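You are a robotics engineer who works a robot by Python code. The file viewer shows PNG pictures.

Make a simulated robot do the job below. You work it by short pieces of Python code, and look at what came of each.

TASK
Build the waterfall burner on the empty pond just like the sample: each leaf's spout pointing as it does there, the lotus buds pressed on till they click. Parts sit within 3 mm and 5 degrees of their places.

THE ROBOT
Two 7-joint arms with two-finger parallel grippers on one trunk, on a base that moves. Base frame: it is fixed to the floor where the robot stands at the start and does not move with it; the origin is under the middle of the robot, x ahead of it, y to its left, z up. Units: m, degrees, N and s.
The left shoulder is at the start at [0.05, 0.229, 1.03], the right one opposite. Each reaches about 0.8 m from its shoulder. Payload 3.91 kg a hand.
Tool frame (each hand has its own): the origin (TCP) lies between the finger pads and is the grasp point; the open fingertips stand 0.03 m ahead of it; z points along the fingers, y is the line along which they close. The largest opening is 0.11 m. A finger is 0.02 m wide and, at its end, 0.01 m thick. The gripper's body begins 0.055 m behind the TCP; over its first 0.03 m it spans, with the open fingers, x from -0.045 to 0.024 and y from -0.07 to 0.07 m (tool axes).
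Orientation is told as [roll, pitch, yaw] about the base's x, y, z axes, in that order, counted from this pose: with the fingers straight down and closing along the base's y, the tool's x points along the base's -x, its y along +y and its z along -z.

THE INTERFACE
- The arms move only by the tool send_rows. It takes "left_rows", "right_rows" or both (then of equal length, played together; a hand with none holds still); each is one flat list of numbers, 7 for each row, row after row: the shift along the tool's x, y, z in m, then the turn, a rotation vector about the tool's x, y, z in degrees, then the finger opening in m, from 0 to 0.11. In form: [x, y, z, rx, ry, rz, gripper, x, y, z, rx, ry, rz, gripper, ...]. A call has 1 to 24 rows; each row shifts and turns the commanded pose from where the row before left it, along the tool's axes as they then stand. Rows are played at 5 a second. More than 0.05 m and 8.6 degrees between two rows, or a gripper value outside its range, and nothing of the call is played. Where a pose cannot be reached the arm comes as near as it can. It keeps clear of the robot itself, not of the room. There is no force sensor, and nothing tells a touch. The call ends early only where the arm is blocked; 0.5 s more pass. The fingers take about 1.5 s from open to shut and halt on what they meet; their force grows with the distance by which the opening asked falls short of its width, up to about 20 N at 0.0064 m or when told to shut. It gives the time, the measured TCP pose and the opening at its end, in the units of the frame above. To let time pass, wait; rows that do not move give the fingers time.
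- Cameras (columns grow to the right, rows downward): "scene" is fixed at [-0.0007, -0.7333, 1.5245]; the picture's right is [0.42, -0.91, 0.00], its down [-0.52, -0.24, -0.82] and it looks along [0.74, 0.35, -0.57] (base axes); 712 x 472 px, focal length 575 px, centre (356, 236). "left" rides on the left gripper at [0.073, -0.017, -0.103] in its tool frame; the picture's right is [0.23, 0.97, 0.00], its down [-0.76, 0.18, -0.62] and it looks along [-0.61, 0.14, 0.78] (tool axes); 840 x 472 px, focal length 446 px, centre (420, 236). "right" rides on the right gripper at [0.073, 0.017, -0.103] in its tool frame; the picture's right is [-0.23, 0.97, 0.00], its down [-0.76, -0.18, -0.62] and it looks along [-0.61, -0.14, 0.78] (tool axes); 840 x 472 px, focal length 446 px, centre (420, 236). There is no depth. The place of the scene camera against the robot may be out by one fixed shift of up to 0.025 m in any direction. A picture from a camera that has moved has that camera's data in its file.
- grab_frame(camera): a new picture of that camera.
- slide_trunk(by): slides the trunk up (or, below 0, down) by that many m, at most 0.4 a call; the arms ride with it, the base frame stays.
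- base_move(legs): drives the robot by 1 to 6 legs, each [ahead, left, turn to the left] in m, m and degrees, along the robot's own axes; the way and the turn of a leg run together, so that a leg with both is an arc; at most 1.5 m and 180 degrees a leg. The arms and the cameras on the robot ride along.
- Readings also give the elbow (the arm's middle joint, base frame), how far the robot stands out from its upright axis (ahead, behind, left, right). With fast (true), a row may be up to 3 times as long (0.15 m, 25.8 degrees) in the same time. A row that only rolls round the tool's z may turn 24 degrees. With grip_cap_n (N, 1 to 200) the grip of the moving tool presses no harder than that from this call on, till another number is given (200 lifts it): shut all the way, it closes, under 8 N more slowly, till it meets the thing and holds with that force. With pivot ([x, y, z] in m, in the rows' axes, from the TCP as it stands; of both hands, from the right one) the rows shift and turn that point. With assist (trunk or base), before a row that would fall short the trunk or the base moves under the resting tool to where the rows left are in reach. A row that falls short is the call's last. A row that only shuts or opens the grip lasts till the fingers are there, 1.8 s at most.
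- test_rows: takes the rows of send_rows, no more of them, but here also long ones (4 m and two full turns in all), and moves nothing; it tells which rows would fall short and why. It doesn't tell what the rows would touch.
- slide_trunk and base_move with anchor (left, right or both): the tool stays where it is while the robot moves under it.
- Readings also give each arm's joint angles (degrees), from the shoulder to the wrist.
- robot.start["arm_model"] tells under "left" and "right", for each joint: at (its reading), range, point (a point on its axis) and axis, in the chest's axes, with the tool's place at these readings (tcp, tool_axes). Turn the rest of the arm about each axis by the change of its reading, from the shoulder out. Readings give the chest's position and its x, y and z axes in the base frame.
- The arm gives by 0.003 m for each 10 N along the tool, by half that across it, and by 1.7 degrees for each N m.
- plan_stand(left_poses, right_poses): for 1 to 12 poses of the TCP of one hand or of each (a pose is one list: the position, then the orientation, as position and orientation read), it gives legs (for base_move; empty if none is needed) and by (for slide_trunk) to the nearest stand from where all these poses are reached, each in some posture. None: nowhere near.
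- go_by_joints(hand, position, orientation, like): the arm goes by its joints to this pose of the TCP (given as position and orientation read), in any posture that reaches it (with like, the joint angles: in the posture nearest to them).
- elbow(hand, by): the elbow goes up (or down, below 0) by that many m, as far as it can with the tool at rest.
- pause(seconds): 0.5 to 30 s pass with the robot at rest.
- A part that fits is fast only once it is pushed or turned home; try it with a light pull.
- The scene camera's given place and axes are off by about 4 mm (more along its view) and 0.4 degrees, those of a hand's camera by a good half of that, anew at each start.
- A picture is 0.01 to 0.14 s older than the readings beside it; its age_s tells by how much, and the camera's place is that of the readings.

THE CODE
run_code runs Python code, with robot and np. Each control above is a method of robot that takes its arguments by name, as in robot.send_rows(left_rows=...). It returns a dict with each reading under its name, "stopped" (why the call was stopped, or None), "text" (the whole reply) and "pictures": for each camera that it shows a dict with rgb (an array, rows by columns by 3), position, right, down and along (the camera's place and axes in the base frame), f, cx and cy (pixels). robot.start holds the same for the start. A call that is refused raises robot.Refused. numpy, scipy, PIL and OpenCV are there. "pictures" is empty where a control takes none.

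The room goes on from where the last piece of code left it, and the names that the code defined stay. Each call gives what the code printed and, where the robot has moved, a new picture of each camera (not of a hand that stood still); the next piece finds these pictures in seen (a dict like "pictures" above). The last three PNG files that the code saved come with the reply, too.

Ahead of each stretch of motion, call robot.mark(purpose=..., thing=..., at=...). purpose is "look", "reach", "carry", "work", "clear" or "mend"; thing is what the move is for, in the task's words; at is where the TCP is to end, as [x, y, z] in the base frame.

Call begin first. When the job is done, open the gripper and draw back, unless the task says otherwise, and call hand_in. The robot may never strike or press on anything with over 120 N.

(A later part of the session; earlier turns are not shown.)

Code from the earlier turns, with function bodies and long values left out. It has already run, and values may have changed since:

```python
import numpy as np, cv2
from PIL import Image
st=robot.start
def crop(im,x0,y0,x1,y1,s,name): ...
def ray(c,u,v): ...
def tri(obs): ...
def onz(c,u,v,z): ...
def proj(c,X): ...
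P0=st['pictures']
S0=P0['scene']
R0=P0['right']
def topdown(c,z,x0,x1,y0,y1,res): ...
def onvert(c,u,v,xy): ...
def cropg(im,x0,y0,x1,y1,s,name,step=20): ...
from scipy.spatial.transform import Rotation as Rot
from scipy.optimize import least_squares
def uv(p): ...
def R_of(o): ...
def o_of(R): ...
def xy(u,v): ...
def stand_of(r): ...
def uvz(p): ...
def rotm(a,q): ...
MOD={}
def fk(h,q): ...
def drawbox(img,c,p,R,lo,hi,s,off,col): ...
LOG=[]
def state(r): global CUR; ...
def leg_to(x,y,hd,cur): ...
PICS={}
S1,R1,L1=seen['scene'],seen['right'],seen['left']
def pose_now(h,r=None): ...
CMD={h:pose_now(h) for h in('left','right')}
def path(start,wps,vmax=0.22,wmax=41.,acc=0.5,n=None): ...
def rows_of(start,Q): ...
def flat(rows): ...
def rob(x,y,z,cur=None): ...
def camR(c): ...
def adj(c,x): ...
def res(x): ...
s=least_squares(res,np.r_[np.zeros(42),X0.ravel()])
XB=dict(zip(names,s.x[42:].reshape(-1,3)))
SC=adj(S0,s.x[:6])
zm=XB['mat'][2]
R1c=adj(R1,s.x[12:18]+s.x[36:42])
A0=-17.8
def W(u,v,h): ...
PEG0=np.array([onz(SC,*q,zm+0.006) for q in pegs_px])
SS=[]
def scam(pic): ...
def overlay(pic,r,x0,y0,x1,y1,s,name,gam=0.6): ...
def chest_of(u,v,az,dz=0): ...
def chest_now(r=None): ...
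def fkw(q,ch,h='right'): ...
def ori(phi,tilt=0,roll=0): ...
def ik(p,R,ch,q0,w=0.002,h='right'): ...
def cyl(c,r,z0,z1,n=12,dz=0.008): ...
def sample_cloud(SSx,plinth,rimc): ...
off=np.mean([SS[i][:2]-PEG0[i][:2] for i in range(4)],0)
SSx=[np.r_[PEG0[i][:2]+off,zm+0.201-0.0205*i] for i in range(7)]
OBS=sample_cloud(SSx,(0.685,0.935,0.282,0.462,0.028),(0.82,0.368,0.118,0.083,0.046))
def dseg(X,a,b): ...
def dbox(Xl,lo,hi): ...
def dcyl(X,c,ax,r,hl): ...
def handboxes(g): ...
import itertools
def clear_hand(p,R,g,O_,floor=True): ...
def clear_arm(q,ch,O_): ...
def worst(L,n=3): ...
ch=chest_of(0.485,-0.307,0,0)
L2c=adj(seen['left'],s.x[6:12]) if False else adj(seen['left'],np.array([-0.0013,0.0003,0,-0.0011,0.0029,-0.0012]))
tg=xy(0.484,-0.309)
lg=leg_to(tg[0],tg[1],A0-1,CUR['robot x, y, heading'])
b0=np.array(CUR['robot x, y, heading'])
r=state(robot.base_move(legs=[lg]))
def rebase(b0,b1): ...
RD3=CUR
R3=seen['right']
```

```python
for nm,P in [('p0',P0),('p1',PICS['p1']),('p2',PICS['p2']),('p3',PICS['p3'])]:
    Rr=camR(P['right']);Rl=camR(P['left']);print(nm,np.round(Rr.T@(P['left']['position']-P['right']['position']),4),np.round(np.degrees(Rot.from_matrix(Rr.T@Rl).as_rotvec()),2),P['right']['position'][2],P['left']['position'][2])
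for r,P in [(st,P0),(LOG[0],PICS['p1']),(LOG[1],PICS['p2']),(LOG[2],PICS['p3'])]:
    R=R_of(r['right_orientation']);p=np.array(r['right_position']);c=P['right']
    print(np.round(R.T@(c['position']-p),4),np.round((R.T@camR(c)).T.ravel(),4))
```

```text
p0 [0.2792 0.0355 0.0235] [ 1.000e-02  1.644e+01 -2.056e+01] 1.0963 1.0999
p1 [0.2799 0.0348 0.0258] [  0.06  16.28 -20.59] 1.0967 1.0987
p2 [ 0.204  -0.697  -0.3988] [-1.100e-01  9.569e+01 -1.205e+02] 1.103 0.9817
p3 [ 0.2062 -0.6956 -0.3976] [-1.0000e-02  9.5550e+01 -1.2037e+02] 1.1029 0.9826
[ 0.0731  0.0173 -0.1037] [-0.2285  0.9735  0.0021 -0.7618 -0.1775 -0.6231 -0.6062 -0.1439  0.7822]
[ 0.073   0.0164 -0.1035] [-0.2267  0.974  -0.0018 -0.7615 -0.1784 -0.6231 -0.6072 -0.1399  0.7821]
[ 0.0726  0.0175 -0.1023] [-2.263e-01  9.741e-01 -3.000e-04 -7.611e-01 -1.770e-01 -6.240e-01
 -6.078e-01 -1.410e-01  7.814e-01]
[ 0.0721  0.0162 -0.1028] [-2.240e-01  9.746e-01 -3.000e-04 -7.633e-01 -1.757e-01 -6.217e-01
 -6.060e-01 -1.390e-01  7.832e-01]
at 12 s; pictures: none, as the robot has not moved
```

```python
from scipy.ndimage import map_coordinates, gaussian_filter
from scipy.spatial import ConvexHull
CM_p=np.array([0.0727,0.0169,-0.1031])
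CM_R=np.array([[-0.2264,0.974,0.0],[-0.7619,-0.1771,-0.623],[-0.6068,-0.1411,0.7822]]).T;U,_,V=np.linalg.svd(CM_R);CM_R=U@V
MX=np.array([0.0,0.0,0.0,-0.002,-0.002,-0.0005])   # mount correction, camera axes
def hand_est(r,pic):
    R1_=R_of(r['right_orientation']);R2_=camR(pic)@CM_R.T
    R=R1_@Rot.from_rotvec(0.5*Rot.from_matrix(R1_.T@R2_).as_rotvec()).as_matrix()
    return 0.5*(np.array(r['right_position'])+pic['position']-R@CM_p),R
def cam_from(p,R,mx=None,rgb=None):
    mx=MX if mx is None else mx
    Rc=R@CM_R;pc=p+R@CM_p+Rc@mx[:3];Rc=Rc@Rot.from_rotvec(mx[3:6]).as_matrix()
    return dict(position=pc,right=Rc[:,0],down=Rc[:,1],along=Rc[:,2],f=445.9,cx=419.5,cy=235.5,rgb=rgb)
VW={}
def avg_frames(cam,n=4,first=None):
    ims=[] if first is None else [first.astype(np.float32)]
    pic=None
    while len(ims)<n:
        pic=robot.grab_frame(camera=cam)['pictures'][cam];ims.append(pic['rgb'].astype(np.float32))
    return np.clip(np.mean(ims,0)+0.5,0,255).astype(np.uint8),pic
def snap(name):
    rgb,pic=avg_frames('right',3)
    p,R=hand_est(CUR,pic);VW[name]=dict(p0=p,R0=R,p=p,R=R,rgb=rgb,cmd=CMD['right'].copy(),grip=CUR['right_gripper_width'],stand=STAND)
    return vc(name)
def vc(name):v=VW[name];return cam_from(v['p'],v['R'],rgb=v['rgb'])
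def circ(c,r,n=48,Rm=None,a0=0,a1=360):
    a=np.radians(np.linspace(a0,a1,n,endpoint=False));L=np.stack([r*np.cos(a),r*np.sin(a),0*a],1)
    return np.asarray(c)+(L if Rm is None else L@Rm.T)
def resample(P,step=1.0,closed=True):
    Q=np.vstack([P,P[:1]]) if closed else P
    s_=np.r_[0,np.cumsum(np.linalg.norm(np.diff(Q,axis=0),axis=1))];t=np.arange(0,s_[-1],step)
    f=lambda t:np.stack([np.interp(t%s_[-1] if closed else t,s_,Q[:,k]) for k in range(2)],1)
    X=f(t);T=f(t+0.7)-f(t-0.7);T/=np.linalg.norm(T,axis=1)[:,None]+1e-9;N=np.stack([T[:,1],-T[:,0]],1)
    if ((X-X.mean(0))*N).sum()<0:N=-N
    return X,N
def edge_off(img,X,N,w):
    t=np.arange(-w-0.75,w+0.76,0.25);S=X[:,None,:]+t[None,:,None]*N[:,None,:]
    V=np.stack([map_coordinates(img[...,k],[S[...,1],S[...,0]],order=1,mode='nearest') for k in range(img.shape[2])],-1)
    G=np.linalg.norm(V[:,4:]-V[:,:-4],axis=-1);tt=t[2:-2]
    Gw=G*np.exp(-0.5*(tt/(w*1.0))**2)
    i=np.clip(Gw.argmax(1),1,len(tt)-2);k=np.arange(len(X))
    ww=np.maximum(G-0.6*G[k,i][:,None],0)*(np.abs(tt[None]-tt[i][:,None])<1.3)
    return (ww*tt).sum(1)/(ww.sum(1)+1e-9),G[k,i]
def prep(rgb):return gaussian_filter(rgb.astype(np.float32),(0.5,0.5,0))
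def fit(model,x0,cams,sig=None,ws=(3,2,1.5,1.2),gmin=6,keep=None,scale=1e-3):
    """model(x)-> list of 3D point sets; the outline of each set's hull is matched to picture edges. keep(ci,k,X,N) masks."""
    if isinstance(cams,dict):cams=[cams]
    x0=np.array(x0,float);x=x0.copy();ims=[c.setdefault('_f',prep(c['rgb'])) for c in cams]
    for w in ws:
        D=[];M=model(x)
        for ci,c in enumerate(cams):
            for k,P in enumerate(M):
                q=proj(c,P);X,N=resample(q[ConvexHull(q).vertices]);o,g=edge_off(ims[ci],X,N,w)
                m=(g>gmin)&(X[:,0]>2)&(X[:,1]>2)&(X[:,0]<c['rgb'].shape[1]-3)&(X[:,1]<c['rgb'].shape[0]-3)
                if keep is not None:m&=keep(ci,k,X,N)
                if m.any():D.append((ci,k,(X+o[:,None]*N)[m],N[m]))
        def f(z):
            M=model(x+z*scale);out=[]
            for ci,k,E,N in D:out.append(((E*N).sum(1)-(N@proj(cams[ci],M[k]).T).max(1))/0.5)
            if sig is not None:out.append(3*(x+z*scale-x0)/np.array(sig))
            return np.concatenate(out)
        s_=least_squares(f,np.zeros(len(x)),loss='soft_l1',f_scale=0.8,diff_step=None,x_scale=1.0,max_nfev=30);x=x+s_.x*scale
    n=sum(len(d[2]) for d in D);return x,float(np.median(np.abs(s_.fun[:n]))*0.5),n
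def show(c,sets,name,box=None,s=6,marg=15,gam=1.0,pts=None,ret=False):
    Q=[proj(c,P) for P in sets]
    if box is None:
        A=np.vstack(Q);box=[int(A[:,0].min()-marg),int(A[:,1].min()-marg),int(A[:,0].max()+marg),int(A[:,1].max()+marg)]
    x0,y0,x1,y1=max(box[0],0),max(box[1],0),min(box[2],c['rgb'].shape[1]),min(box[3],c['rgb'].shape[0])
    s=min(s,1400/(x1-x0),1100/(y1-y0))
    img=cv2.resize(np.ascontiguousarray(c['rgb'][y0:y1,x0:x1]),None,fx=s,fy=s,interpolation=cv2.INTER_CUBIC)
    if gam!=1:img=(255*(img/255.)**gam).astype(np.uint8)
    for q in Q:
        if len(q)>2:q=q[ConvexHull(q).vertices]
        cv2.polylines(img,[(((q-[x0,y0]+0.5)*s-0.5)*16).astype(np.int32)],True,(255,0,0),1,cv2.LINE_AA,4)
    if pts is not None:
        for q in proj(c,np.atleast_2d(pts)):cv2.drawMarker(img,tuple(((q-[x0,y0]+0.5)*s).astype(int)),(0,255,255),cv2.MARKER_CROSS,10,1)
    if ret:return img
    Image.fromarray(img).save(name)
STAND=3
p,R=hand_est(RD3,R3);CMD['right'][:3]=[p[0],p[1],1.0];CMD['right'][3:6]=[0,0,-86.85];print(p,o_of(R))
c3=snap('v3')
top_px=[(300.3,142.3),(322.5,192.8),(373.5,216.5),(426.7,225),(481,219.5),(524.7,186.5),(501.3,141),(363.6,84.5),(435.3,89),(390.5,146.8)]
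def pegm(c,r,h,ch=0.0012):
    return np.vstack([circ([c[0],c[1],c[2]-h],r),circ([c[0],c[1],c[2]-ch],r),circ(c,r-ch)])
PEG=[];sets=[]
for i,q in enumerate(top_px):
    h,r0=(0.014,0.0047) if i<7 else (0.009,0.003)
    P=onz(c3,*q,zm+0.006+h)
    x,e,n=fit(lambda x:[pegm([x[0],x[1],P[2]],x[2],x[3])],[P[0],P[1],r0,h],c3,sig=[.01,.01,.002,.004])
    PEG.append(np.r_[x[:2],P[2]]);sets.append(pegm(PEG[-1],x[2],x[3]));print(i,uvz(PEG[-1]),np.round(x[2:]*1000,2),round(e,2),n,np.round((PEG[-1]-PEG0[i])[:2]*1000,1))
PEG=np.array(PEG);show(c3,sets,'a.png')
print(np.linalg.norm(np.diff(PEG[:7,:2],axis=0),axis=1))
```

```text
[ 1.03882883 -0.44016625  0.99990458] [ 1.19787409e-01  4.39502704e-02 -8.68294449e+01]
0 [0.463 0.269 0.02 ] [ 4.76 14.57] 0.14 62 [-20.6  -6.7]
1 [0.478 0.309 0.02 ] [ 4.65 15.68] 0.15 59 [-19.7  -8. ]
2 [0.516 0.325 0.02 ] [ 4.65 16.12] 0.21 57 [-19.8  -8.5]
3 [0.558 0.328 0.02 ] [ 4.72 16.04] 0.17 57 [-19.6  -9.2]
4 [0.599 0.317 0.02 ] [ 4.55 16.62] 0.2 56 [-18.7  -9. ]
5 [0.623 0.283 0.02 ] [ 4.65 16.05] 0.23 60 [-18.   -8.7]
6 [0.597 0.25  0.02 ] [ 4.58 16.02] 0.29 61 [-17.5  -7.7]
7 [0.502 0.227 0.015] [2.29 9.97] 0.17 33 [-20.9  -7. ]
8 [0.548 0.224 0.015] [2.35 9.7 ] 0.17 33 [-20.5  -6.7]
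9 [0.524 0.268 0.015] [2.39 9.82] 0.24 32 [-19.3  -6.8]
[0.04206151 0.04186362 0.04191738 0.04184629 0.04184316 0.0419658 ]
at 12 s; pictures: a.png
```

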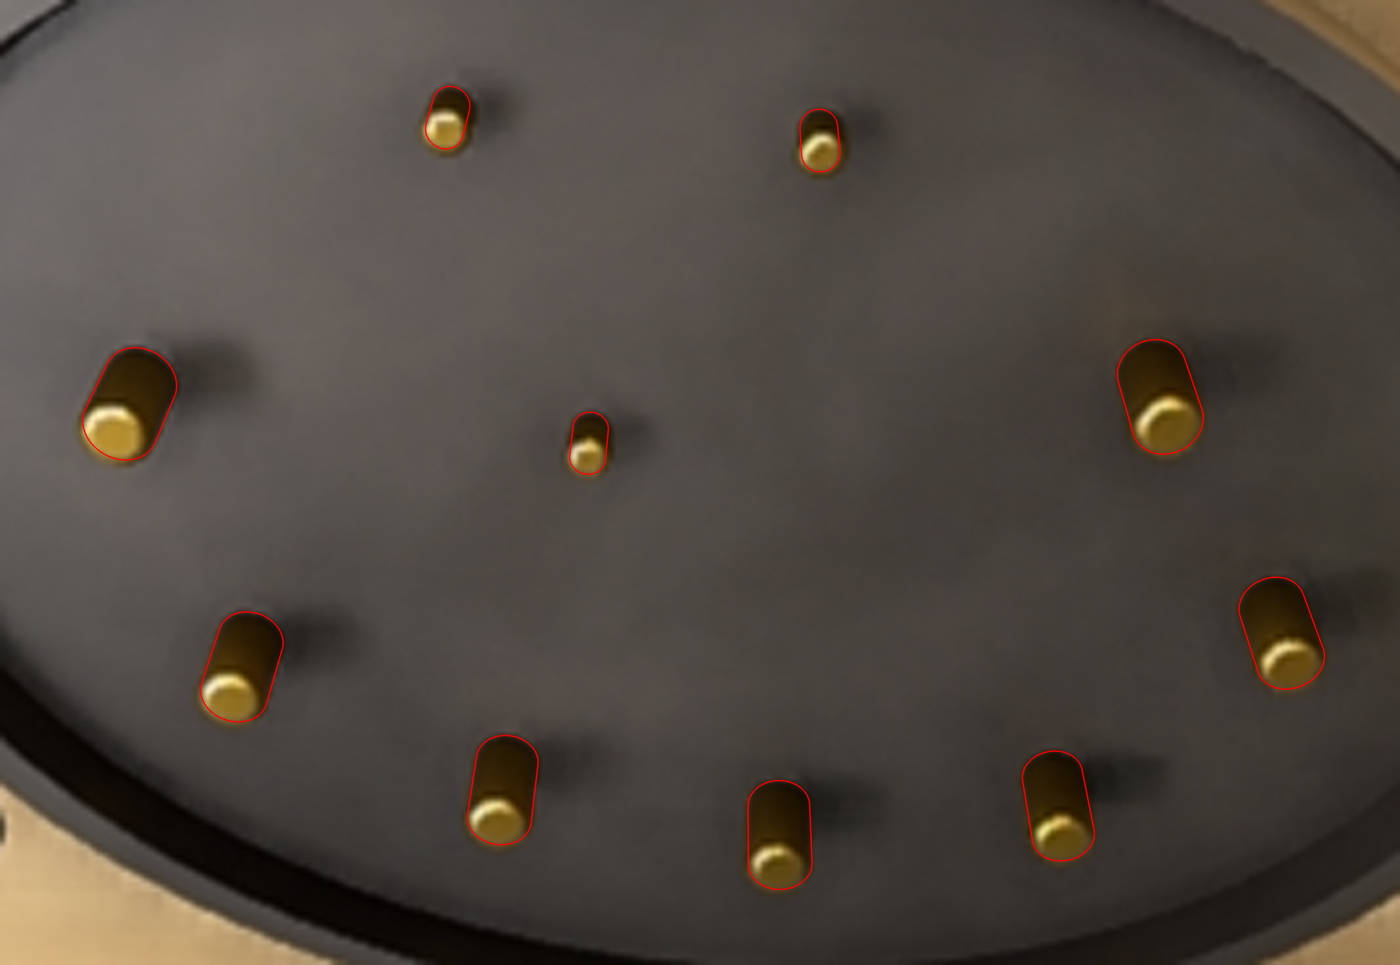

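```python
overlay(PICS['p3']['scene'],RD3,400,20,490,180,7,'a.png')
for n,qs,qh in [('l_front4',(403.5,249.5),(149.5,80)),('l_back4',(435.3,267),(172,190)),('lc',(412.7,283),(73,177.5)),('G',(501,252),(343,282)),('E',(515.8,269),(13,384)),('pink',(492,177),(783,93))]:
    X,e=tri([(SC,*qs),(c3,*qh)]);print(n,np.round(X,4),uvz(X),e)
print(XB['lc'],tri([(R1c,107,299),(c3,73,177.5)]))
print('emptypeg',tri([(R1c,22,288),(c3,106,251.5)]))
pt_s=[(440.7,235.8),(459.7,240.3),(476.6,235.3),(488.1,227.8),(493.8,218.2),(486.6,208),(468.1,207.8)]
for i in range(7):
    X,e=tri([(SC,*pt_s[i]),(c3,*proj(c3,PEG[i]))]);print(i,uvz(X),e)
```

```text
l_front4 [ 0.8778 -0.432   0.8383] [0.378 0.237 0.03 ] [0.0015 0.0015]
l_back4 [ 0.8508 -0.5067  0.8377] [0.375 0.316 0.03 ] [0.0019 0.0019]
lc [ 0.7888 -0.4845  0.8379] [0.31  0.314 0.03 ] [0.0012 0.0012]
G [ 0.9453 -0.611   0.841 ] [0.497 0.386 0.033] [0.0009 0.0009]
E [ 0.7376 -0.6273  0.9393] [0.304 0.465 0.131] [0.0433 0.0433]
pink [ 1.2662 -0.5154  0.8205] [0.774 0.197 0.013] [0.0022 0.0022]
[ 0.79026164 -0.48532308  0.83720986] (array([ 0.78949391, -0.48293983,  0.83893044]), array([0., 0.]))
emptypeg (array([ 0.75268832, -0.55986713,  0.82183418]), array([0.0004, 0.0004]))
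0 [0.466 0.264 0.031] [0.0008 0.0008]
1 [0.48  0.302 0.03 ] [0.0004 0.0004]
2 [0.517 0.318 0.031] [0.0006 0.0006]
3 [0.557 0.321 0.03 ] [0.0003 0.0003]
4 [0.596 0.31  0.03 ] [0.0004 0.0004]
5 [0.62  0.277 0.031] [0.0005 0.0005]
6 [0.595 0.246 0.03 ] [0.0004 0.0004]
at 12 s; pictures: a.png
```

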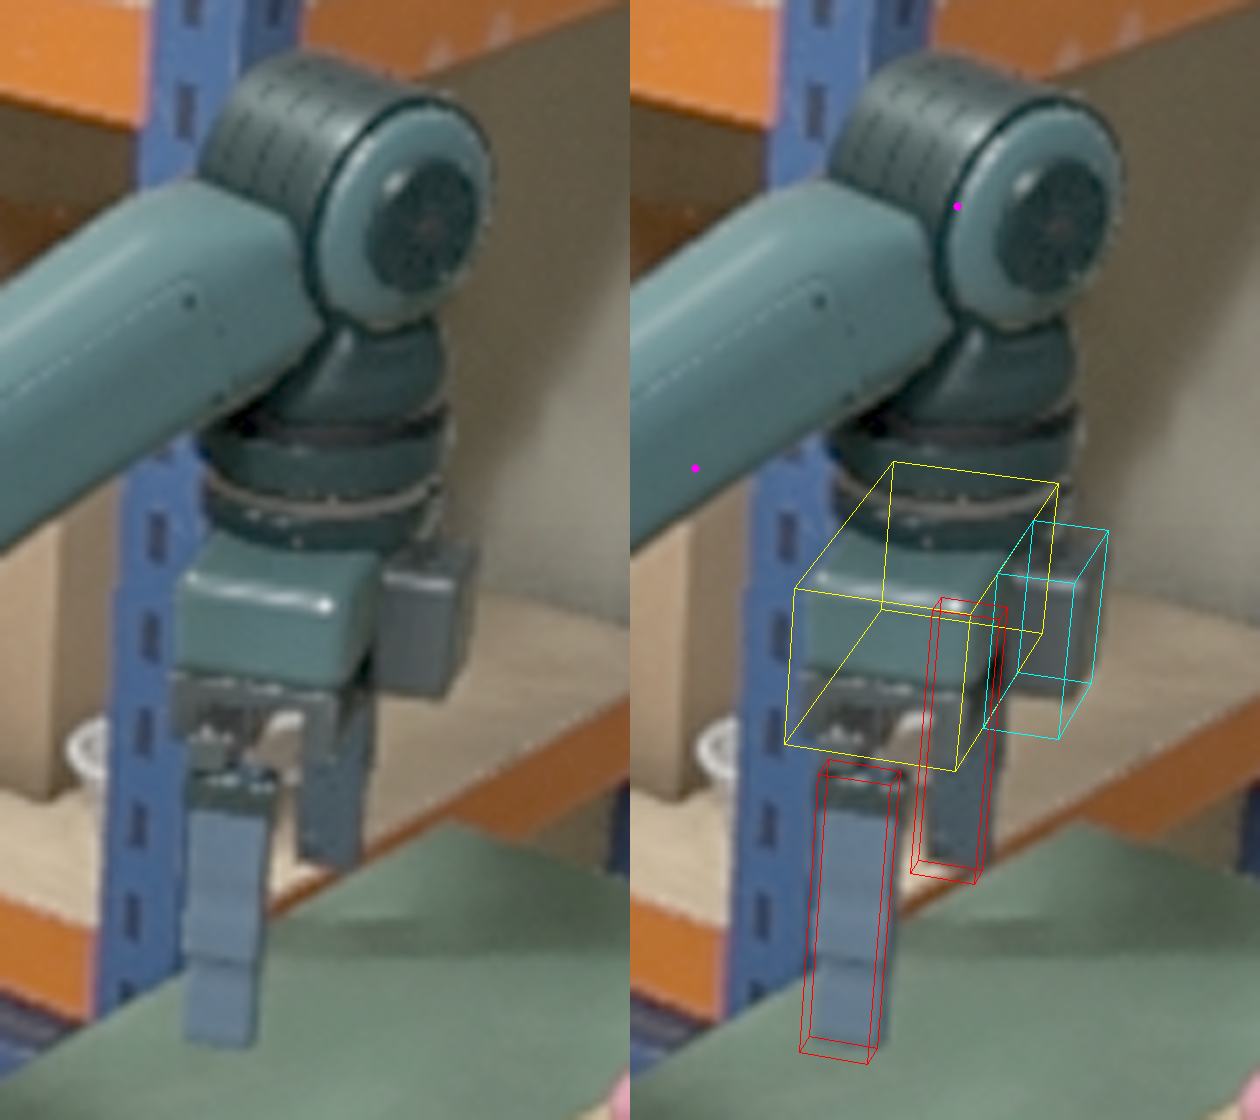

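```python
def P7(p,phi,g,tilt=0,roll=0):return np.array(list(p)+ori(phi,tilt,roll)+[g],float)
def brief(r):
    p=np.array(r['right_position']);R=R_of(r['right_orientation']);c=CMD['right']
    print('t',r['time'],'stopped',r['stopped'],'| uvh',uvz(p),'err mm',np.round((p-c[:3])*1000,1),'deg',np.round(np.degrees(Rot.from_matrix(R@R_of(c[3:6]).T).as_rotvec()),2),'grip',r['right_gripper_width'])
    print('   q',r['right_joint angles'],'elbow',uvz(r['right_elbow']),'chest z',r['chest position'][2])
def plan(wps,start=None,**k):
    s0=CMD['right'] if start is None else start
    Q=path(s0,wps,**k);return Q,rows_of(s0,Q)
def test(wps,**k):
    Q,rows=plan(wps,**k)
    if len(rows)>24:
        idx=np.unique(np.linspace(0,len(Q)-1,24).round().astype(int));rows=rows_of(CMD['right'],Q[idx])
    t=robot.test_rows(right_rows=flat(rows))['text'];print(len(Q),'rows:',t);return t=='every row is in reach'
def go(wps,purpose,thing,check=True,kw={},**k):
    Q,rows=plan(wps,**k)
    if check and not test(wps,**k):raise RuntimeError('not in reach')
    robot.mark(purpose=purpose,thing=thing,at=[round(float(x),4) for x in Q[-1,:3]])
    for i in range(0,len(rows),24):
        r=state(robot.send_rows(right_rows=flat(rows[i:i+24]),**kw))
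        CMD['right']=Q[min(i+23,len(Q)-1)].copy()
        if r['stopped']:print(r['text']);brief(r);raise RuntimeError('stopped')
    brief(r);return r
def grip(g,purpose,thing,cap=None):
    robot.mark(purpose=purpose,thing=thing,at=[round(float(x),4) for x in CMD['right'][:3]])
    kw={} if cap is None else dict(grip_cap_n=cap)
    r=state(robot.send_rows(right_rows=[0,0,0,0,0,0,g],**kw));CMD['right'][6]=g;brief(r);return r
pink=np.array([1.2662,-0.5154,zm])
r=go([(P7(pink+[0,0,0.10],85,0.055),)],'reach','pink lotus bud')
c=snap('v4')
```

```text
9 rows: every row is in reach
t 14.0 stopped None | uvh [0.773 0.197 0.103] err mm [-0.2  0.1  2.7] deg [ 0.22  0.05 -0.2 ] grip 0.0553
   q [63.7, 102.8, -55.2, 111.4, -81.2, 96.4, -85.4] elbow [0.479 0.227 0.257] chest z 1.0295
at 14 s; pictures: scene, right
```

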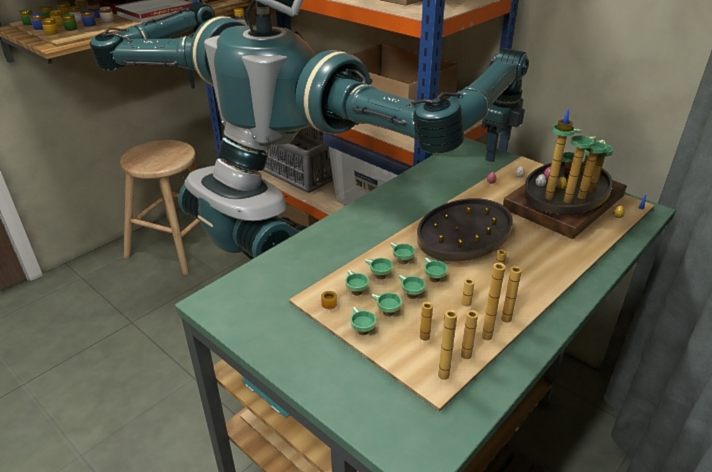

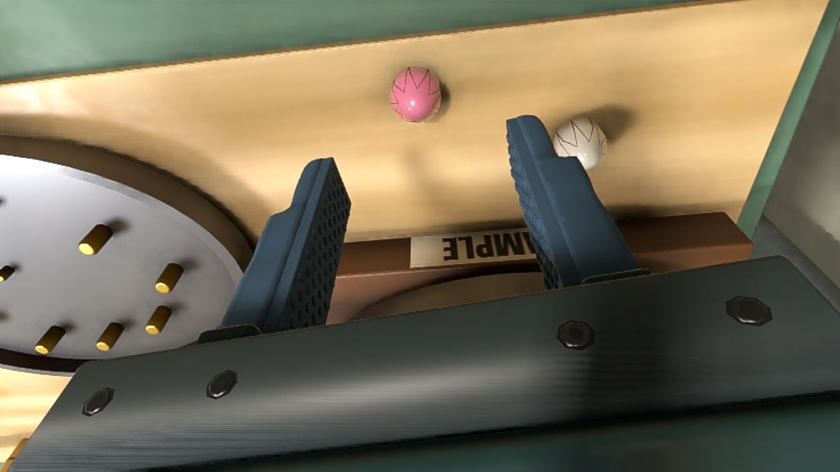

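```python
c4=vc('v4');print(np.round((VW['v4']['p0']-CMD['right'][:3])*1000,1))
OB={}   # point name -> {view: pixel}
def addobs(n,v,c,X):OB.setdefault(n,{})[v]=proj(c,X)
zf=zm+0.0155
PEGH=[0.015]*7+[0.0095]*3;PEGR=[0.0045]*7+[0.0023]*3
PT=np.array([onz(c3,*proj(c3,PEG[i]),zf+PEGH[i]) for i in range(10)])
def fitpegs(v,idx,shift=(0,0),keep=None,name='a.png',ws=(4,2.5,1.5,1.2)):
    c=vc(v);sets=[];out={}
    for i in idx:
        P=PT[i]
        x,e,n=fit(lambda x:[pegm([x[0],x[1],P[2]],x[2],x[3])],[P[0]+shift[0],P[1]+shift[1],PEGR[i],PEGH[i]],c,sig=[.01,.01,.0003,.001],keep=keep,ws=ws)
        X=np.r_[x[:2],P[2]];sets.append(pegm(X,x[2],x[3]));out[i]=X
        addobs('peg%d'%i,v,c,X-[0,0,x[3]/2]);print(v,i,'d mm',np.round((X-P)[:2]*1000,2),np.round(x[2:]*1000,2),round(e,2),n)
    show(c,sets,name);return out
_=fitpegs('v3',range(10))
_=fitpegs('v4',[3,4,5,6])
cropg(c4['rgb'],370,50,630,190,5,'b.png',10)
```

```text
[ 0.1 -0.3  1.8]
v3 0 d mm [-0.16 -0.23] [ 4.54 14.74] 0.18 62
v3 1 d mm [-0.   -0.01] [ 4.48 15.07] 0.14 59
v3 2 d mm [0.02 0.09] [ 4.51 15.25] 0.18 57
v3 3 d mm [0.02 0.06] [ 4.54 15.28] 0.19 57
v3 4 d mm [0.01 0.14] [ 4.46 15.56] 0.18 57
v3 5 d mm [-0.02  0.07] [ 4.51 15.21] 0.19 60
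v3 6 d mm [-0.01  0.07] [ 4.45 15.12] 0.21 61
v3 7 d mm [0.01 0.01] [2.24 9.52] 0.2 33
v3 8 d mm [-0.01 -0.04] [2.27 9.5 ] 0.17 33
v3 9 d mm [-0.03 -0.02] [2.31 9.51] 0.23 32
v4 3 d mm [2.83 1.97] [ 4.55 12.24] 0.1 74
v4 4 d mm [-2.5  -0.17] [ 4.63 15.92] 0.1 84
v4 5 d mm [-1.91 -0.22] [ 4.64 15.71] 0.08 89
v4 6 d mm [-1.72 -0.1 ] [ 4.57 15.68] 0.1 98
at 14 s; pictures: a.png, b.png
```

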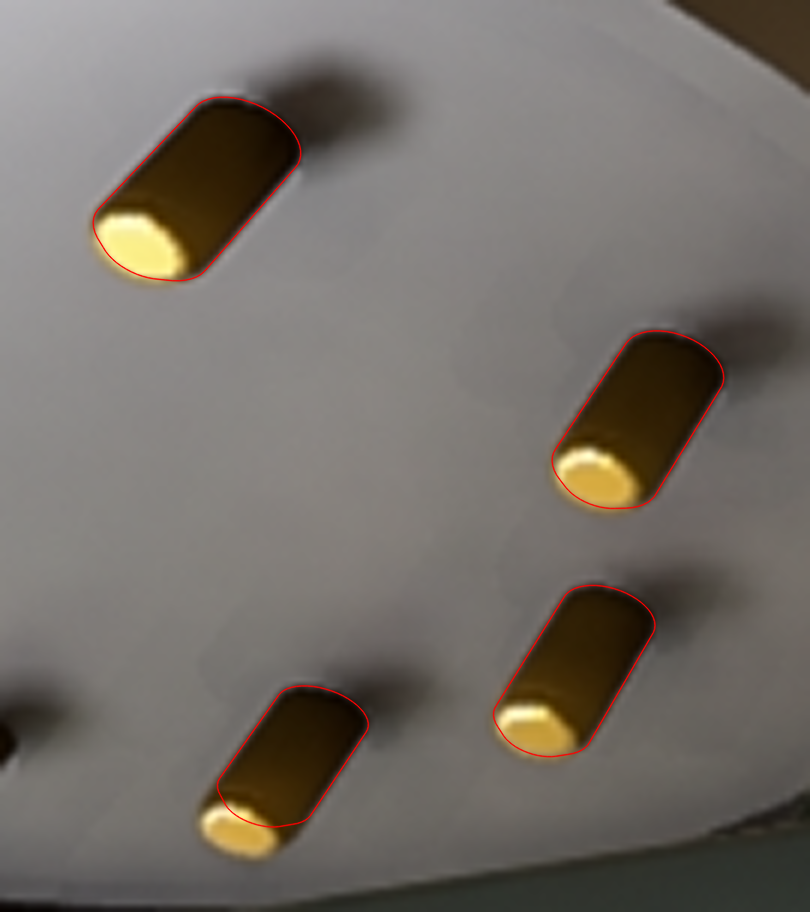

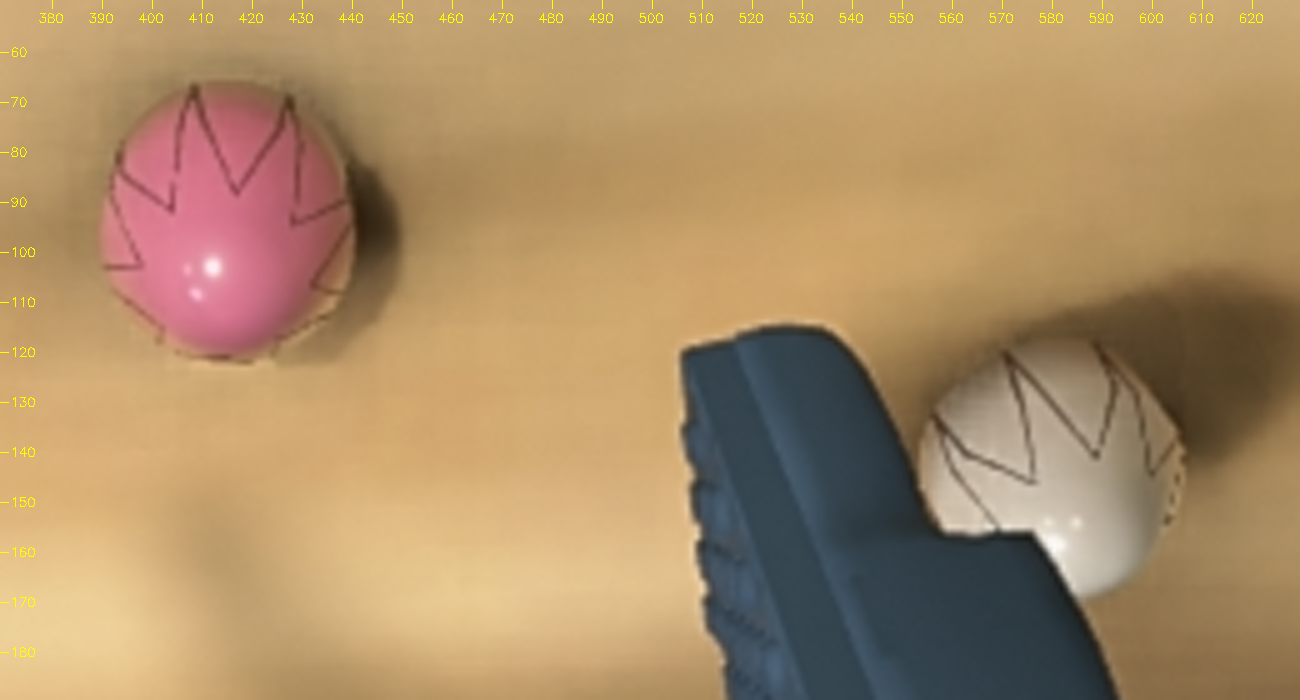

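```python
_=fitpegs('v4',[3],shift=(-0.0022,0),ws=(2,1.5,1.2))
BUD=dict(R=0.0112,ze=0.010,H=0.027,a=1.7)
def budm(c,Rm=None,R=None,ze=None,H=None,a=None):
    R=R or BUD['R'];ze=ze or BUD['ze'];H=H or BUD['H'];a=a or BUD['a'];Rm=np.eye(3) if Rm is None else Rm;c=np.asarray(c,float);L=[]
    for z in np.linspace(0,ze,5):L.append(circ(c+Rm[:,2]*z,R*np.sqrt(1-((ze-z)/(ze*1.4))**2),32,Rm))
    for t in [.15,.3,.45,.6,.72,.82,.9,.96,.995]:L.append(circ(c+Rm[:,2]*(ze+t*(H-ze)),R*(1-t**a)**0.55,32,Rm))
    return np.vstack(L)
X,e=tri([(c3,783,93),(c4,415,93.5)]);print(uvz(X),e)
SCi=scam(S0)
x,e,n=fit(lambda x:[budm(x[:3],None,x[3],x[4],x[5])],[X[0],X[1],X[2]-0.013,0.0112,0.01,0.027],[c3,c4],sig=[.01,.01,.01,.002,.002,.003]);print(uvz(x[:3]),np.round(x[3:]*1000,2),e,n)
BUD.update(R=x[3],ze=x[4],H=x[5]);pinkP=x[:3].copy()
a=show(c4,[budm(x[:3])],None,s=7,ret=True);b=show(c3,[budm(x[:3])],None,s=7,ret=True)
def hcat(ims,name):
    H=max(i.shape[0] for i in ims);Image.fromarray(np.hstack([np.pad(i,((0,H-i.shape[0]),(0,4),(0,0))) for i in ims])).save(name)
cS=show(SCi,[budm(x[:3])],None,s=14,ret=True,marg=8)
hcat([a,b,cS],'a.png')
cid=cam_from(np.zeros(3),np.eye(3),np.zeros(6))
for g,L in [(0.11,[((1,1),(596.5,99.5)),((-1,1),(596,154)),((1,-1),(255.5,173)),((-1,-1),(279.5,217))]),(0.055,[((1,1),(506,120)),((1,-1),(331,158)),((-1,-1),(351,204))])]:
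    for (sx,sy),q in L:print(g,sx,sy,np.round(proj(cid,[0.01*sx,sy*g/2,0.03]),1),q)
cropg(c4['rgb'],280,100,580,340,4,'b.png',10)
```

```text
v4 3 d mm [-2.79 -0.38] [ 4.63 16.05] 0.1 85
[0.771 0.196 0.012] [0. 0.]
[ 0.772  0.197 -0.002] [10.99 14.   28.42] 0.5034961527143764 299
0.11 1 1 [586.8  98.9] (596.5, 99.5)
0.11 -1 1 [586.7 155.7] (596, 154)
0.11 1 -1 [256.  169.9] (255.5, 173)
0.11 -1 -1 [280.4 216. ] (279.5, 217)
0.055 1 1 [497.2 118.1] (506, 120)
0.055 1 -1 [332.2 153.5] (331, 158)
0.055 -1 -1 [351.4 202. ] (351, 204)
at 14 s; pictures: a.png, b.png
```

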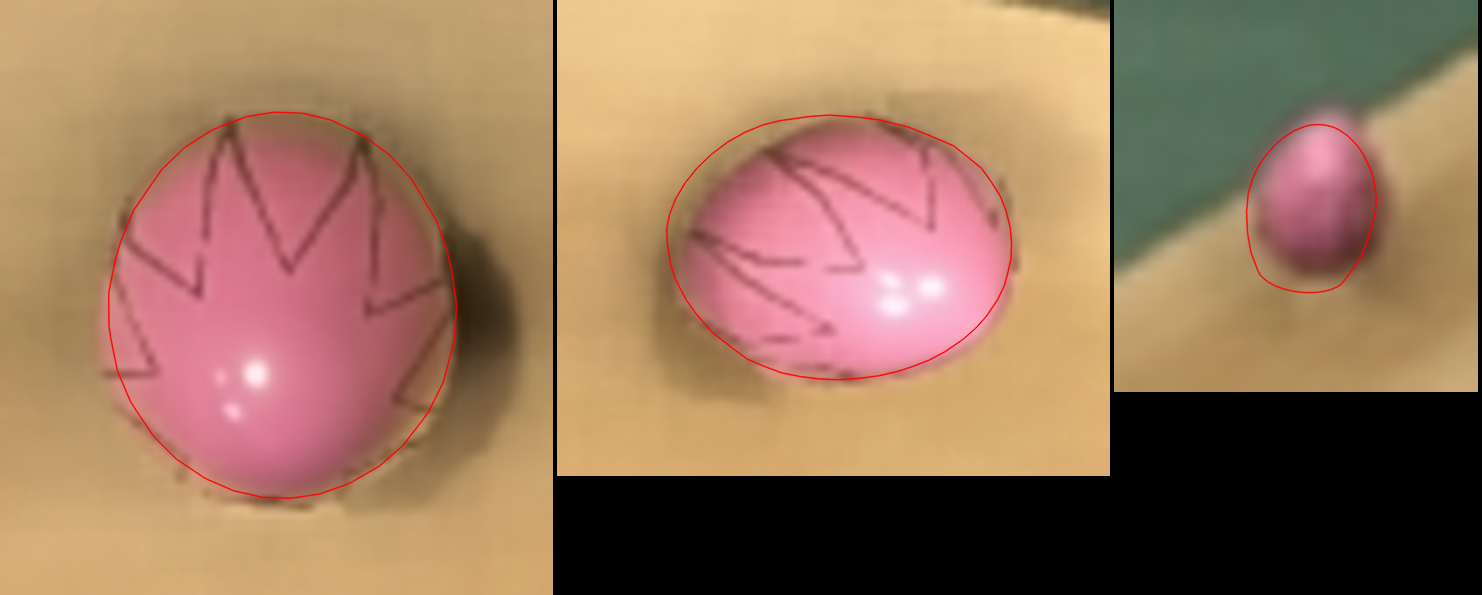

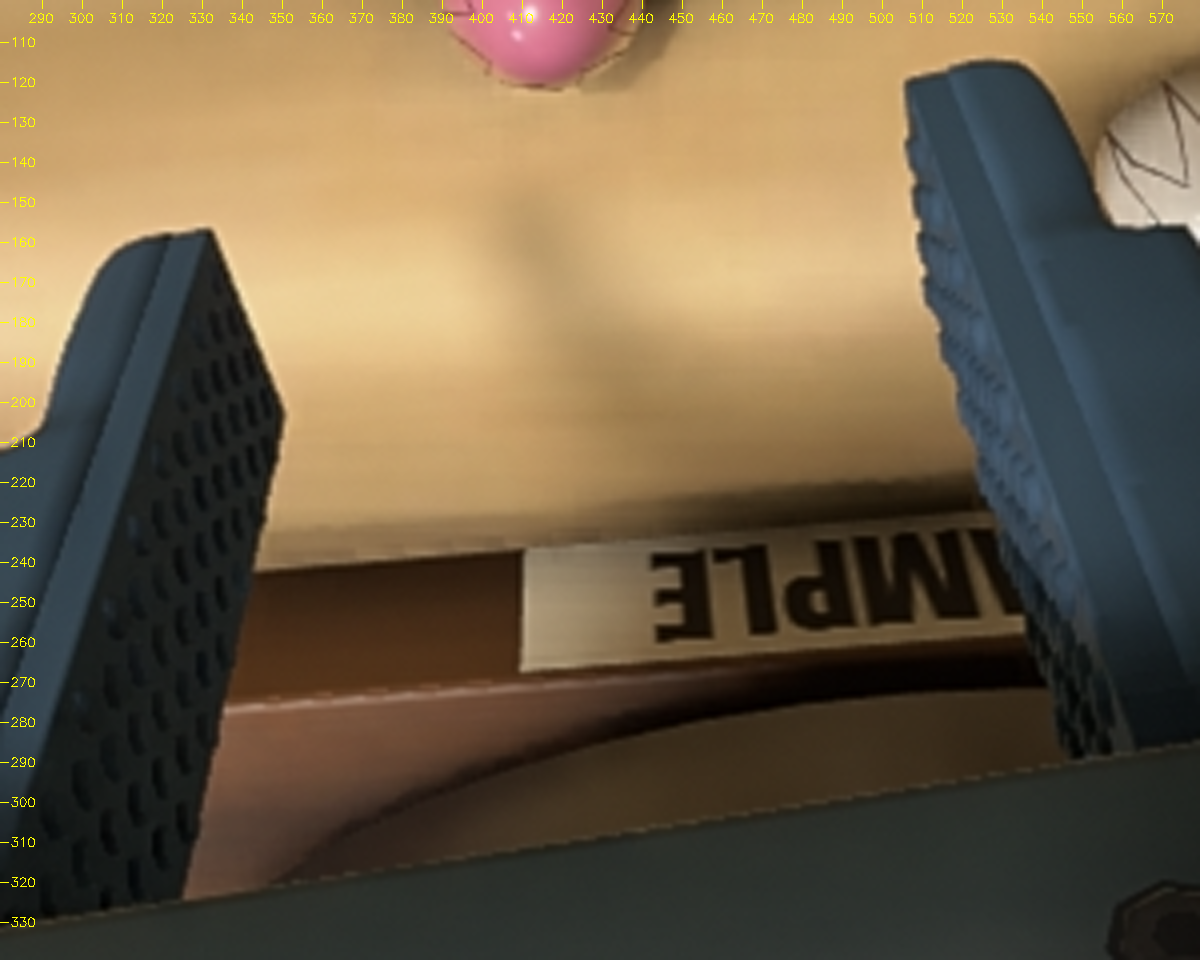

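```python
FING=[(0.11,1,1,(596.5,99.5)),(0.11,-1,1,(596,154)),(0.11,1,-1,(255.5,173)),(0.11,-1,-1,(279.5,217)),(0.055,1,1,(506,119.3)),(0.055,1,-1,(332,156.7)),(0.055,-1,-1,(351,203.5))]
for nm,r_,pic,sd in [('v1',LOG[0],R1,1),('v0',st,R0,0),('v2',LOG[1],PICS['p2']['right'],1)]:
    p,R=hand_est(r_,pic);VW[nm]=dict(p0=p,R0=R,p=p,R=R,rgb=pic['rgb'],stand=sd)
for n,d in {'mat':{'v1':(204,57),'S':(288.5,299),'v2':(741,97)},'cup':{'v1':(128,146),'S':(328.5,295.3)},'la':{'v1':(155.5,226),'S':(356.5,279.5)},'lb':{'v1':(56.5,238),'S':(389,300)},
 'lc':{'v1':(107,299),'S':(412.7,283),'v3':(73,177.5)},'F':{'v1':(37,368.5),'S':(468.3,281)},'ld':{'S':(403.5,249.5),'v3':(149.5,80)},'le':{'S':(435.3,267),'v3':(172,190)},'G':{'S':(501,252),'v3':(343,282)},'epeg':{'v1':(22,288),'v3':(106,251.5)},
 't1':{'v0':(608,205),'S':(242.5,378)},'t2':{'v0':(508,199),'S':(288,414)},'pink':{'v3':(783,93),'v4':(415,93.5),'S':(492,176.8)}}.items():OB[n]={k:np.array(v,float) for k,v in d.items()}
for i,q in enumerate([(440.6,238.3),(459.7,242.7),(476.5,237.8),(488,230),(493.6,220.4),(486.5,210.3),(468,210)]):OB['peg%d'%i]['S']=np.array(q)
LOOSE={'mat','cup','la','lb','lc','F','ld','le','G','epeg','t1','t2','pink'}
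SX=np.array([0.0068,-0.0012,0.0086,-0.0029,-0.0019,0.0063]);XB={}
def BA(verbose=True):
    global MX,SX,SC,FG
    names=[n for n in OB if len(OB[n])>=2 or n.startswith('peg')];vs=sorted({v for n in names for v in OB[n] if v!='S'})
    def cams(x):
        C={'S':adj(S0,x[6:12])}
        for i,v in enumerate(vs):
            e=x[17+6*i:23+6*i];C[v]=cam_from(VW[v]['p0']+e[:3],VW[v]['R0']@Rot.from_rotvec(e[3:]).as_matrix(),x[:6])
        return C
    x0=np.r_[MX,SX,0.0015,0,0,zf+0.0075,0,np.zeros(6*len(vs))];C=cams(x0);k0=len(x0)
    X0=[]
    for n in names:
        if len(OB[n])>=2:X0.append(tri([(C[v],*q) for v,q in OB[n].items()])[0])
        else:(v,q),=OB[n].items();X0.append(onz(C[v],*q,zf+0.005))
    def res(x,rep=False):
        C=cams(x);X=x[k0:].reshape(-1,3);out=[x[:3]/0.002,x[3:6]/0.004,x[6:9]/0.012,x[9:12]/0.005,[(x[12]-0.0015)/0.002,x[13]/0.0006,x[14]/0.0005,x[16]/0.001]]
        for i,v in enumerate(vs):
            e=x[17+6*i:23+6*i];k=1 if VW[v]['stand']>=3 else 2;out+=[e[:3]/(0.00045*k),e[3:]/(0.0011*k)]
        for n,P in zip(names,X):
            for v,q in OB[n].items():
                d=proj(C[v],P)-q;out.append(d/(0.9 if n in LOOSE else (0.4 if v=='S' else 0.25)))
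                if rep and np.abs(d).max()>(1.5 if n in LOOSE else 0.6):print('  res',n,v,np.round(d,2))
            if n.startswith('peg'):out.append([(P[2]-x[15]+(0.00275+x[16] if int(n[3:])>=7 else 0))/0.0001])
        c=cam_from(np.zeros(3),np.eye(3),x[:6])
        for g,sx,sy,q in FING:
            d=proj(c,[sx*(0.01+x[14]),sy*(g/2+x[12]),0.03+x[13]])-q;out.append(d/1.0)
        return np.concatenate(out)
    s_=least_squares(res,np.r_[x0,np.ravel(X0)],x_scale=1e-3,loss='soft_l1',f_scale=2.);x=s_.x
    MX=x[:6].copy();SX=x[6:12].copy();SC=adj(S0,SX);FG=x[12:15]
    for i,v in enumerate(vs):
        e=x[17+6*i:23+6*i];VW[v]['p']=VW[v]['p0']+e[:3];VW[v]['R']=VW[v]['R0']@Rot.from_rotvec(e[3:]).as_matrix()
    XB.update(zip(names,x[k0:].reshape(-1,3)))
    for i in range(10):PT[i]=XB['peg%d'%i]+[0,0,PEGH[i]/2]
    if verbose:
        sd=np.sqrt(np.diag(np.linalg.inv(s_.jac.T@s_.jac)))
        print('cost',round(s_.cost,1),'mount',np.round(MX*1000,2),'sd',np.round(sd[:6]*1000,2),'fing',np.round(FG*1000,2),'pegmid',round(x[15],4),round(sd[15],4));res(x,True)
        print({v:np.round(x[17+6*i:20+6*i]*1000,1).tolist() for i,v in enumerate(vs[-6:],len(vs)-len(vs[-6:]))})
BA();print(np.round(SX,4))
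for n in XB:print(n,np.round(XB[n],4),uvz(XB[n]))
print(np.linalg.norm(np.diff(PT[:7,:2],axis=0),axis=1))
```

```text
cost 7.2 mount [-1.32 -0.4   0.79  0.13  0.22  0.36] sd [0.4  0.53 1.12 2.39 2.28 1.5 ] fing [ 1.36 -0.09 -0.39] pegmid 0.8301 0.0012
{'v0': [0.3, 0.1, 0.2], 'v1': [-0.1, 0.2, 0.0], 'v2': [0.1, 0.2, -0.0], 'v3': [-0.3, -0.0, 0.1], 'v4': [0.2, -0.1, -0.1]}
[ 0.0017  0.0015  0.0065 -0.0037 -0.0004  0.0011]
peg0 [ 0.9516 -0.4842  0.8301] [0.465 0.264 0.022]
peg1 [ 0.9538 -0.5242  0.8301] [0.479 0.301 0.022]
peg2 [ 0.9841 -0.5505  0.8301] [0.516 0.317 0.022]
peg3 [ 1.0216 -0.5651  0.8301] [0.556 0.319 0.022]
peg4 [ 1.0617 -0.5669  0.8302] [0.595 0.309 0.022]
peg5 [ 1.0941 -0.5434  0.8302] [0.618 0.277 0.022]
peg6 [ 1.0801 -0.5058  0.8301] [0.593 0.245 0.022]
peg7 [ 0.9998 -0.4567  0.8274] [0.502 0.223 0.019]
peg8 [ 1.0426 -0.467   0.8274] [0.546 0.22  0.019]
peg9 [ 1.0072 -0.5009  0.8274] [0.523 0.263 0.019]
mat [ 0.6804 -0.2814  0.8067] [ 0.144  0.154 -0.001]
cup [ 0.6978 -0.3552  0.8289] [0.183 0.219 0.021]
la [ 0.7511 -0.3856  0.8355] [0.243 0.231 0.027]
lb [ 0.7243 -0.4614  0.8343] [0.241 0.312 0.026]
lc [ 0.7864 -0.4836  0.835 ] [0.307 0.314 0.027]
F [ 0.8058 -0.5806  0.8593] [0.355 0.4   0.051]
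ld [ 0.8754 -0.4306  0.8356] [0.376 0.236 0.028]
le [ 0.8486 -0.5051  0.8351] [0.373 0.315 0.027]
G [ 0.9441 -0.6097  0.8392] [0.496 0.386 0.031]
epeg [ 0.7495 -0.5611  0.8175] [0.296 0.399 0.01 ]
t1 [ 0.6298 -0.1824  0.5927] [ 0.066  0.075 -0.215]
t2 [ 0.5894 -0.3144  0.5934] [ 0.068  0.213 -0.215]
pink [ 1.2639 -0.5131  0.8192] [0.771 0.196 0.011]
[0.04008696 0.04016122 0.04024563 0.04008397 0.04003783 0.04017153]
at 14 s; pictures: none, as the robot has not moved
```

```python
zm=0.8065
def featcam(c,w):
    d=dict(c);f=c['rgb'].astype(np.float32)@np.array(w,np.float32);d['_f']=gaussian_filter(f,0.7)[...,None];return d
def budm(c,Rm=None,R=None,ze=None,H=None,rt=None):
    R=R or BUD['R'];ze=ze or BUD['ze'];H=H or BUD['H'];rt=rt or BUD['rt'];Rm=np.eye(3) if Rm is None else Rm;c=np.asarray(c,float);L=[]
    for z in np.linspace(0,ze+0.5*R,9):L.append(circ(c+Rm[:,2]*z,np.sqrt(max(R*R-(z-ze)**2,1e-6)),32,Rm))
    for t in np.radians([15,30,45,60,75,87]):L.append(circ(c+Rm[:,2]*(H-rt+rt*np.sin(t)),rt*np.cos(t),32,Rm))
    return np.vstack(L)
BUD=dict(R=0.011,ze=0.0100,H=0.027,rt=0.0065)
c3,c4=vc('v3'),vc('v4');SCi=scam(S0)
cs=[featcam(c,[0,1,-1]) for c in (c3,c4)]
x,e,n=fit(lambda x:[budm(x[:3],None,x[3],x[4],x[5],x[6])],[1.2639,-0.5131,zm,0.011,0.010,0.027,0.0065],cs,sig=[.01,.01,.002,.002,.001,.002,.002],gmin=3);print(np.round(x[:3],4),np.round(x[3:]*1000,2),e,n)
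BUD.update(R=x[3],ze=x[4],H=x[5],rt=x[6]);pinkP=x[:3].copy()
hcat([show(c,[budm(x[:3])],None,s=s_,ret=True,marg=8) for c,s_ in((c4,7),(c3,7),(SCi,14))],'a.png')
```

```text
[ 1.2632 -0.5134  0.8074] [10.59 10.11 28.12  7.57] 0.20614509643934298 287
at 14 s; pictures: a.png
```

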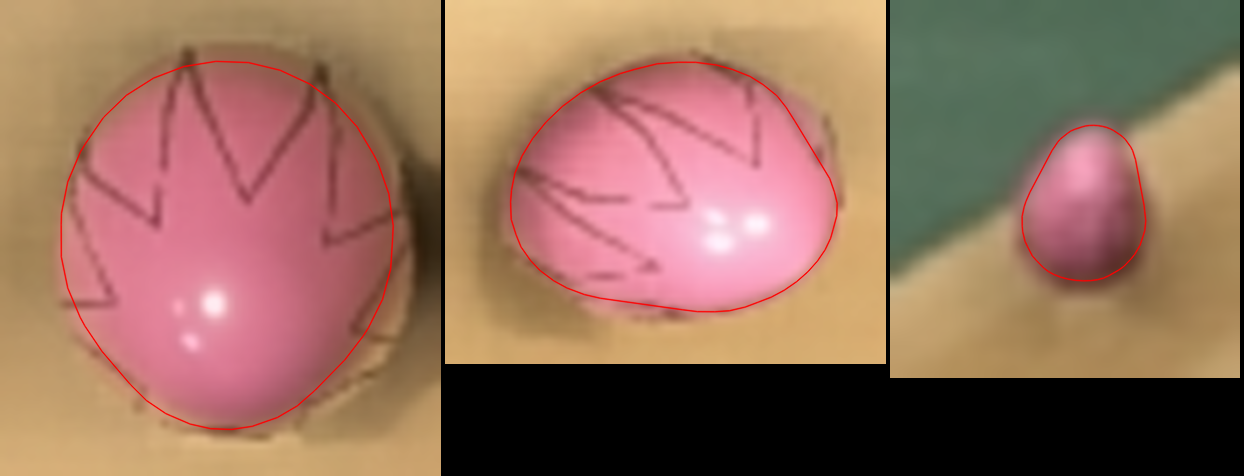

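```python
pinkP=np.array([1.2635,-0.5133,zm])
r=go([(P7(pinkP+[0,0,0.06],85,0.042),0.02,0.12),(P7(pinkP+[0,0,0.033],85,0.04),0,0.06)],'reach','pink lotus bud')
r=grip(0.0,'reach','pink lotus bud')
c=snap('v5');print(np.round((VW['v5']['p0']-CMD['right'][:3])*1000,1))
cropg(c['rgb'],330,90,530,270,6,'a.png',10)
```

```text
5 rows: every row is in reach
t 15.6 stopped None | uvh [0.771 0.198 0.034] err mm [ 0.6 -1.8  1.5] deg [ 0.31  0.03 -0.2 ] grip 0.0398
   q [58.4, 104.0, -64.2, 113.4, -85.0, 82.6, -85.5] elbow [0.477 0.227 0.262] chest z 1.0295
t 16.4 stopped None | uvh [0.771 0.198 0.034] err mm [ 0.5 -1.9  1.5] deg [ 0.22  0.05 -0.2 ] grip 0.021
   q [58.4, 104.0, -64.2, 113.4, -85.0, 82.6, -85.5] elbow [0.477 0.227 0.262] chest z 1.0295
[ 0.8 -1.6  1.1]
at 16 s; pictures: scene, right, a.png
```

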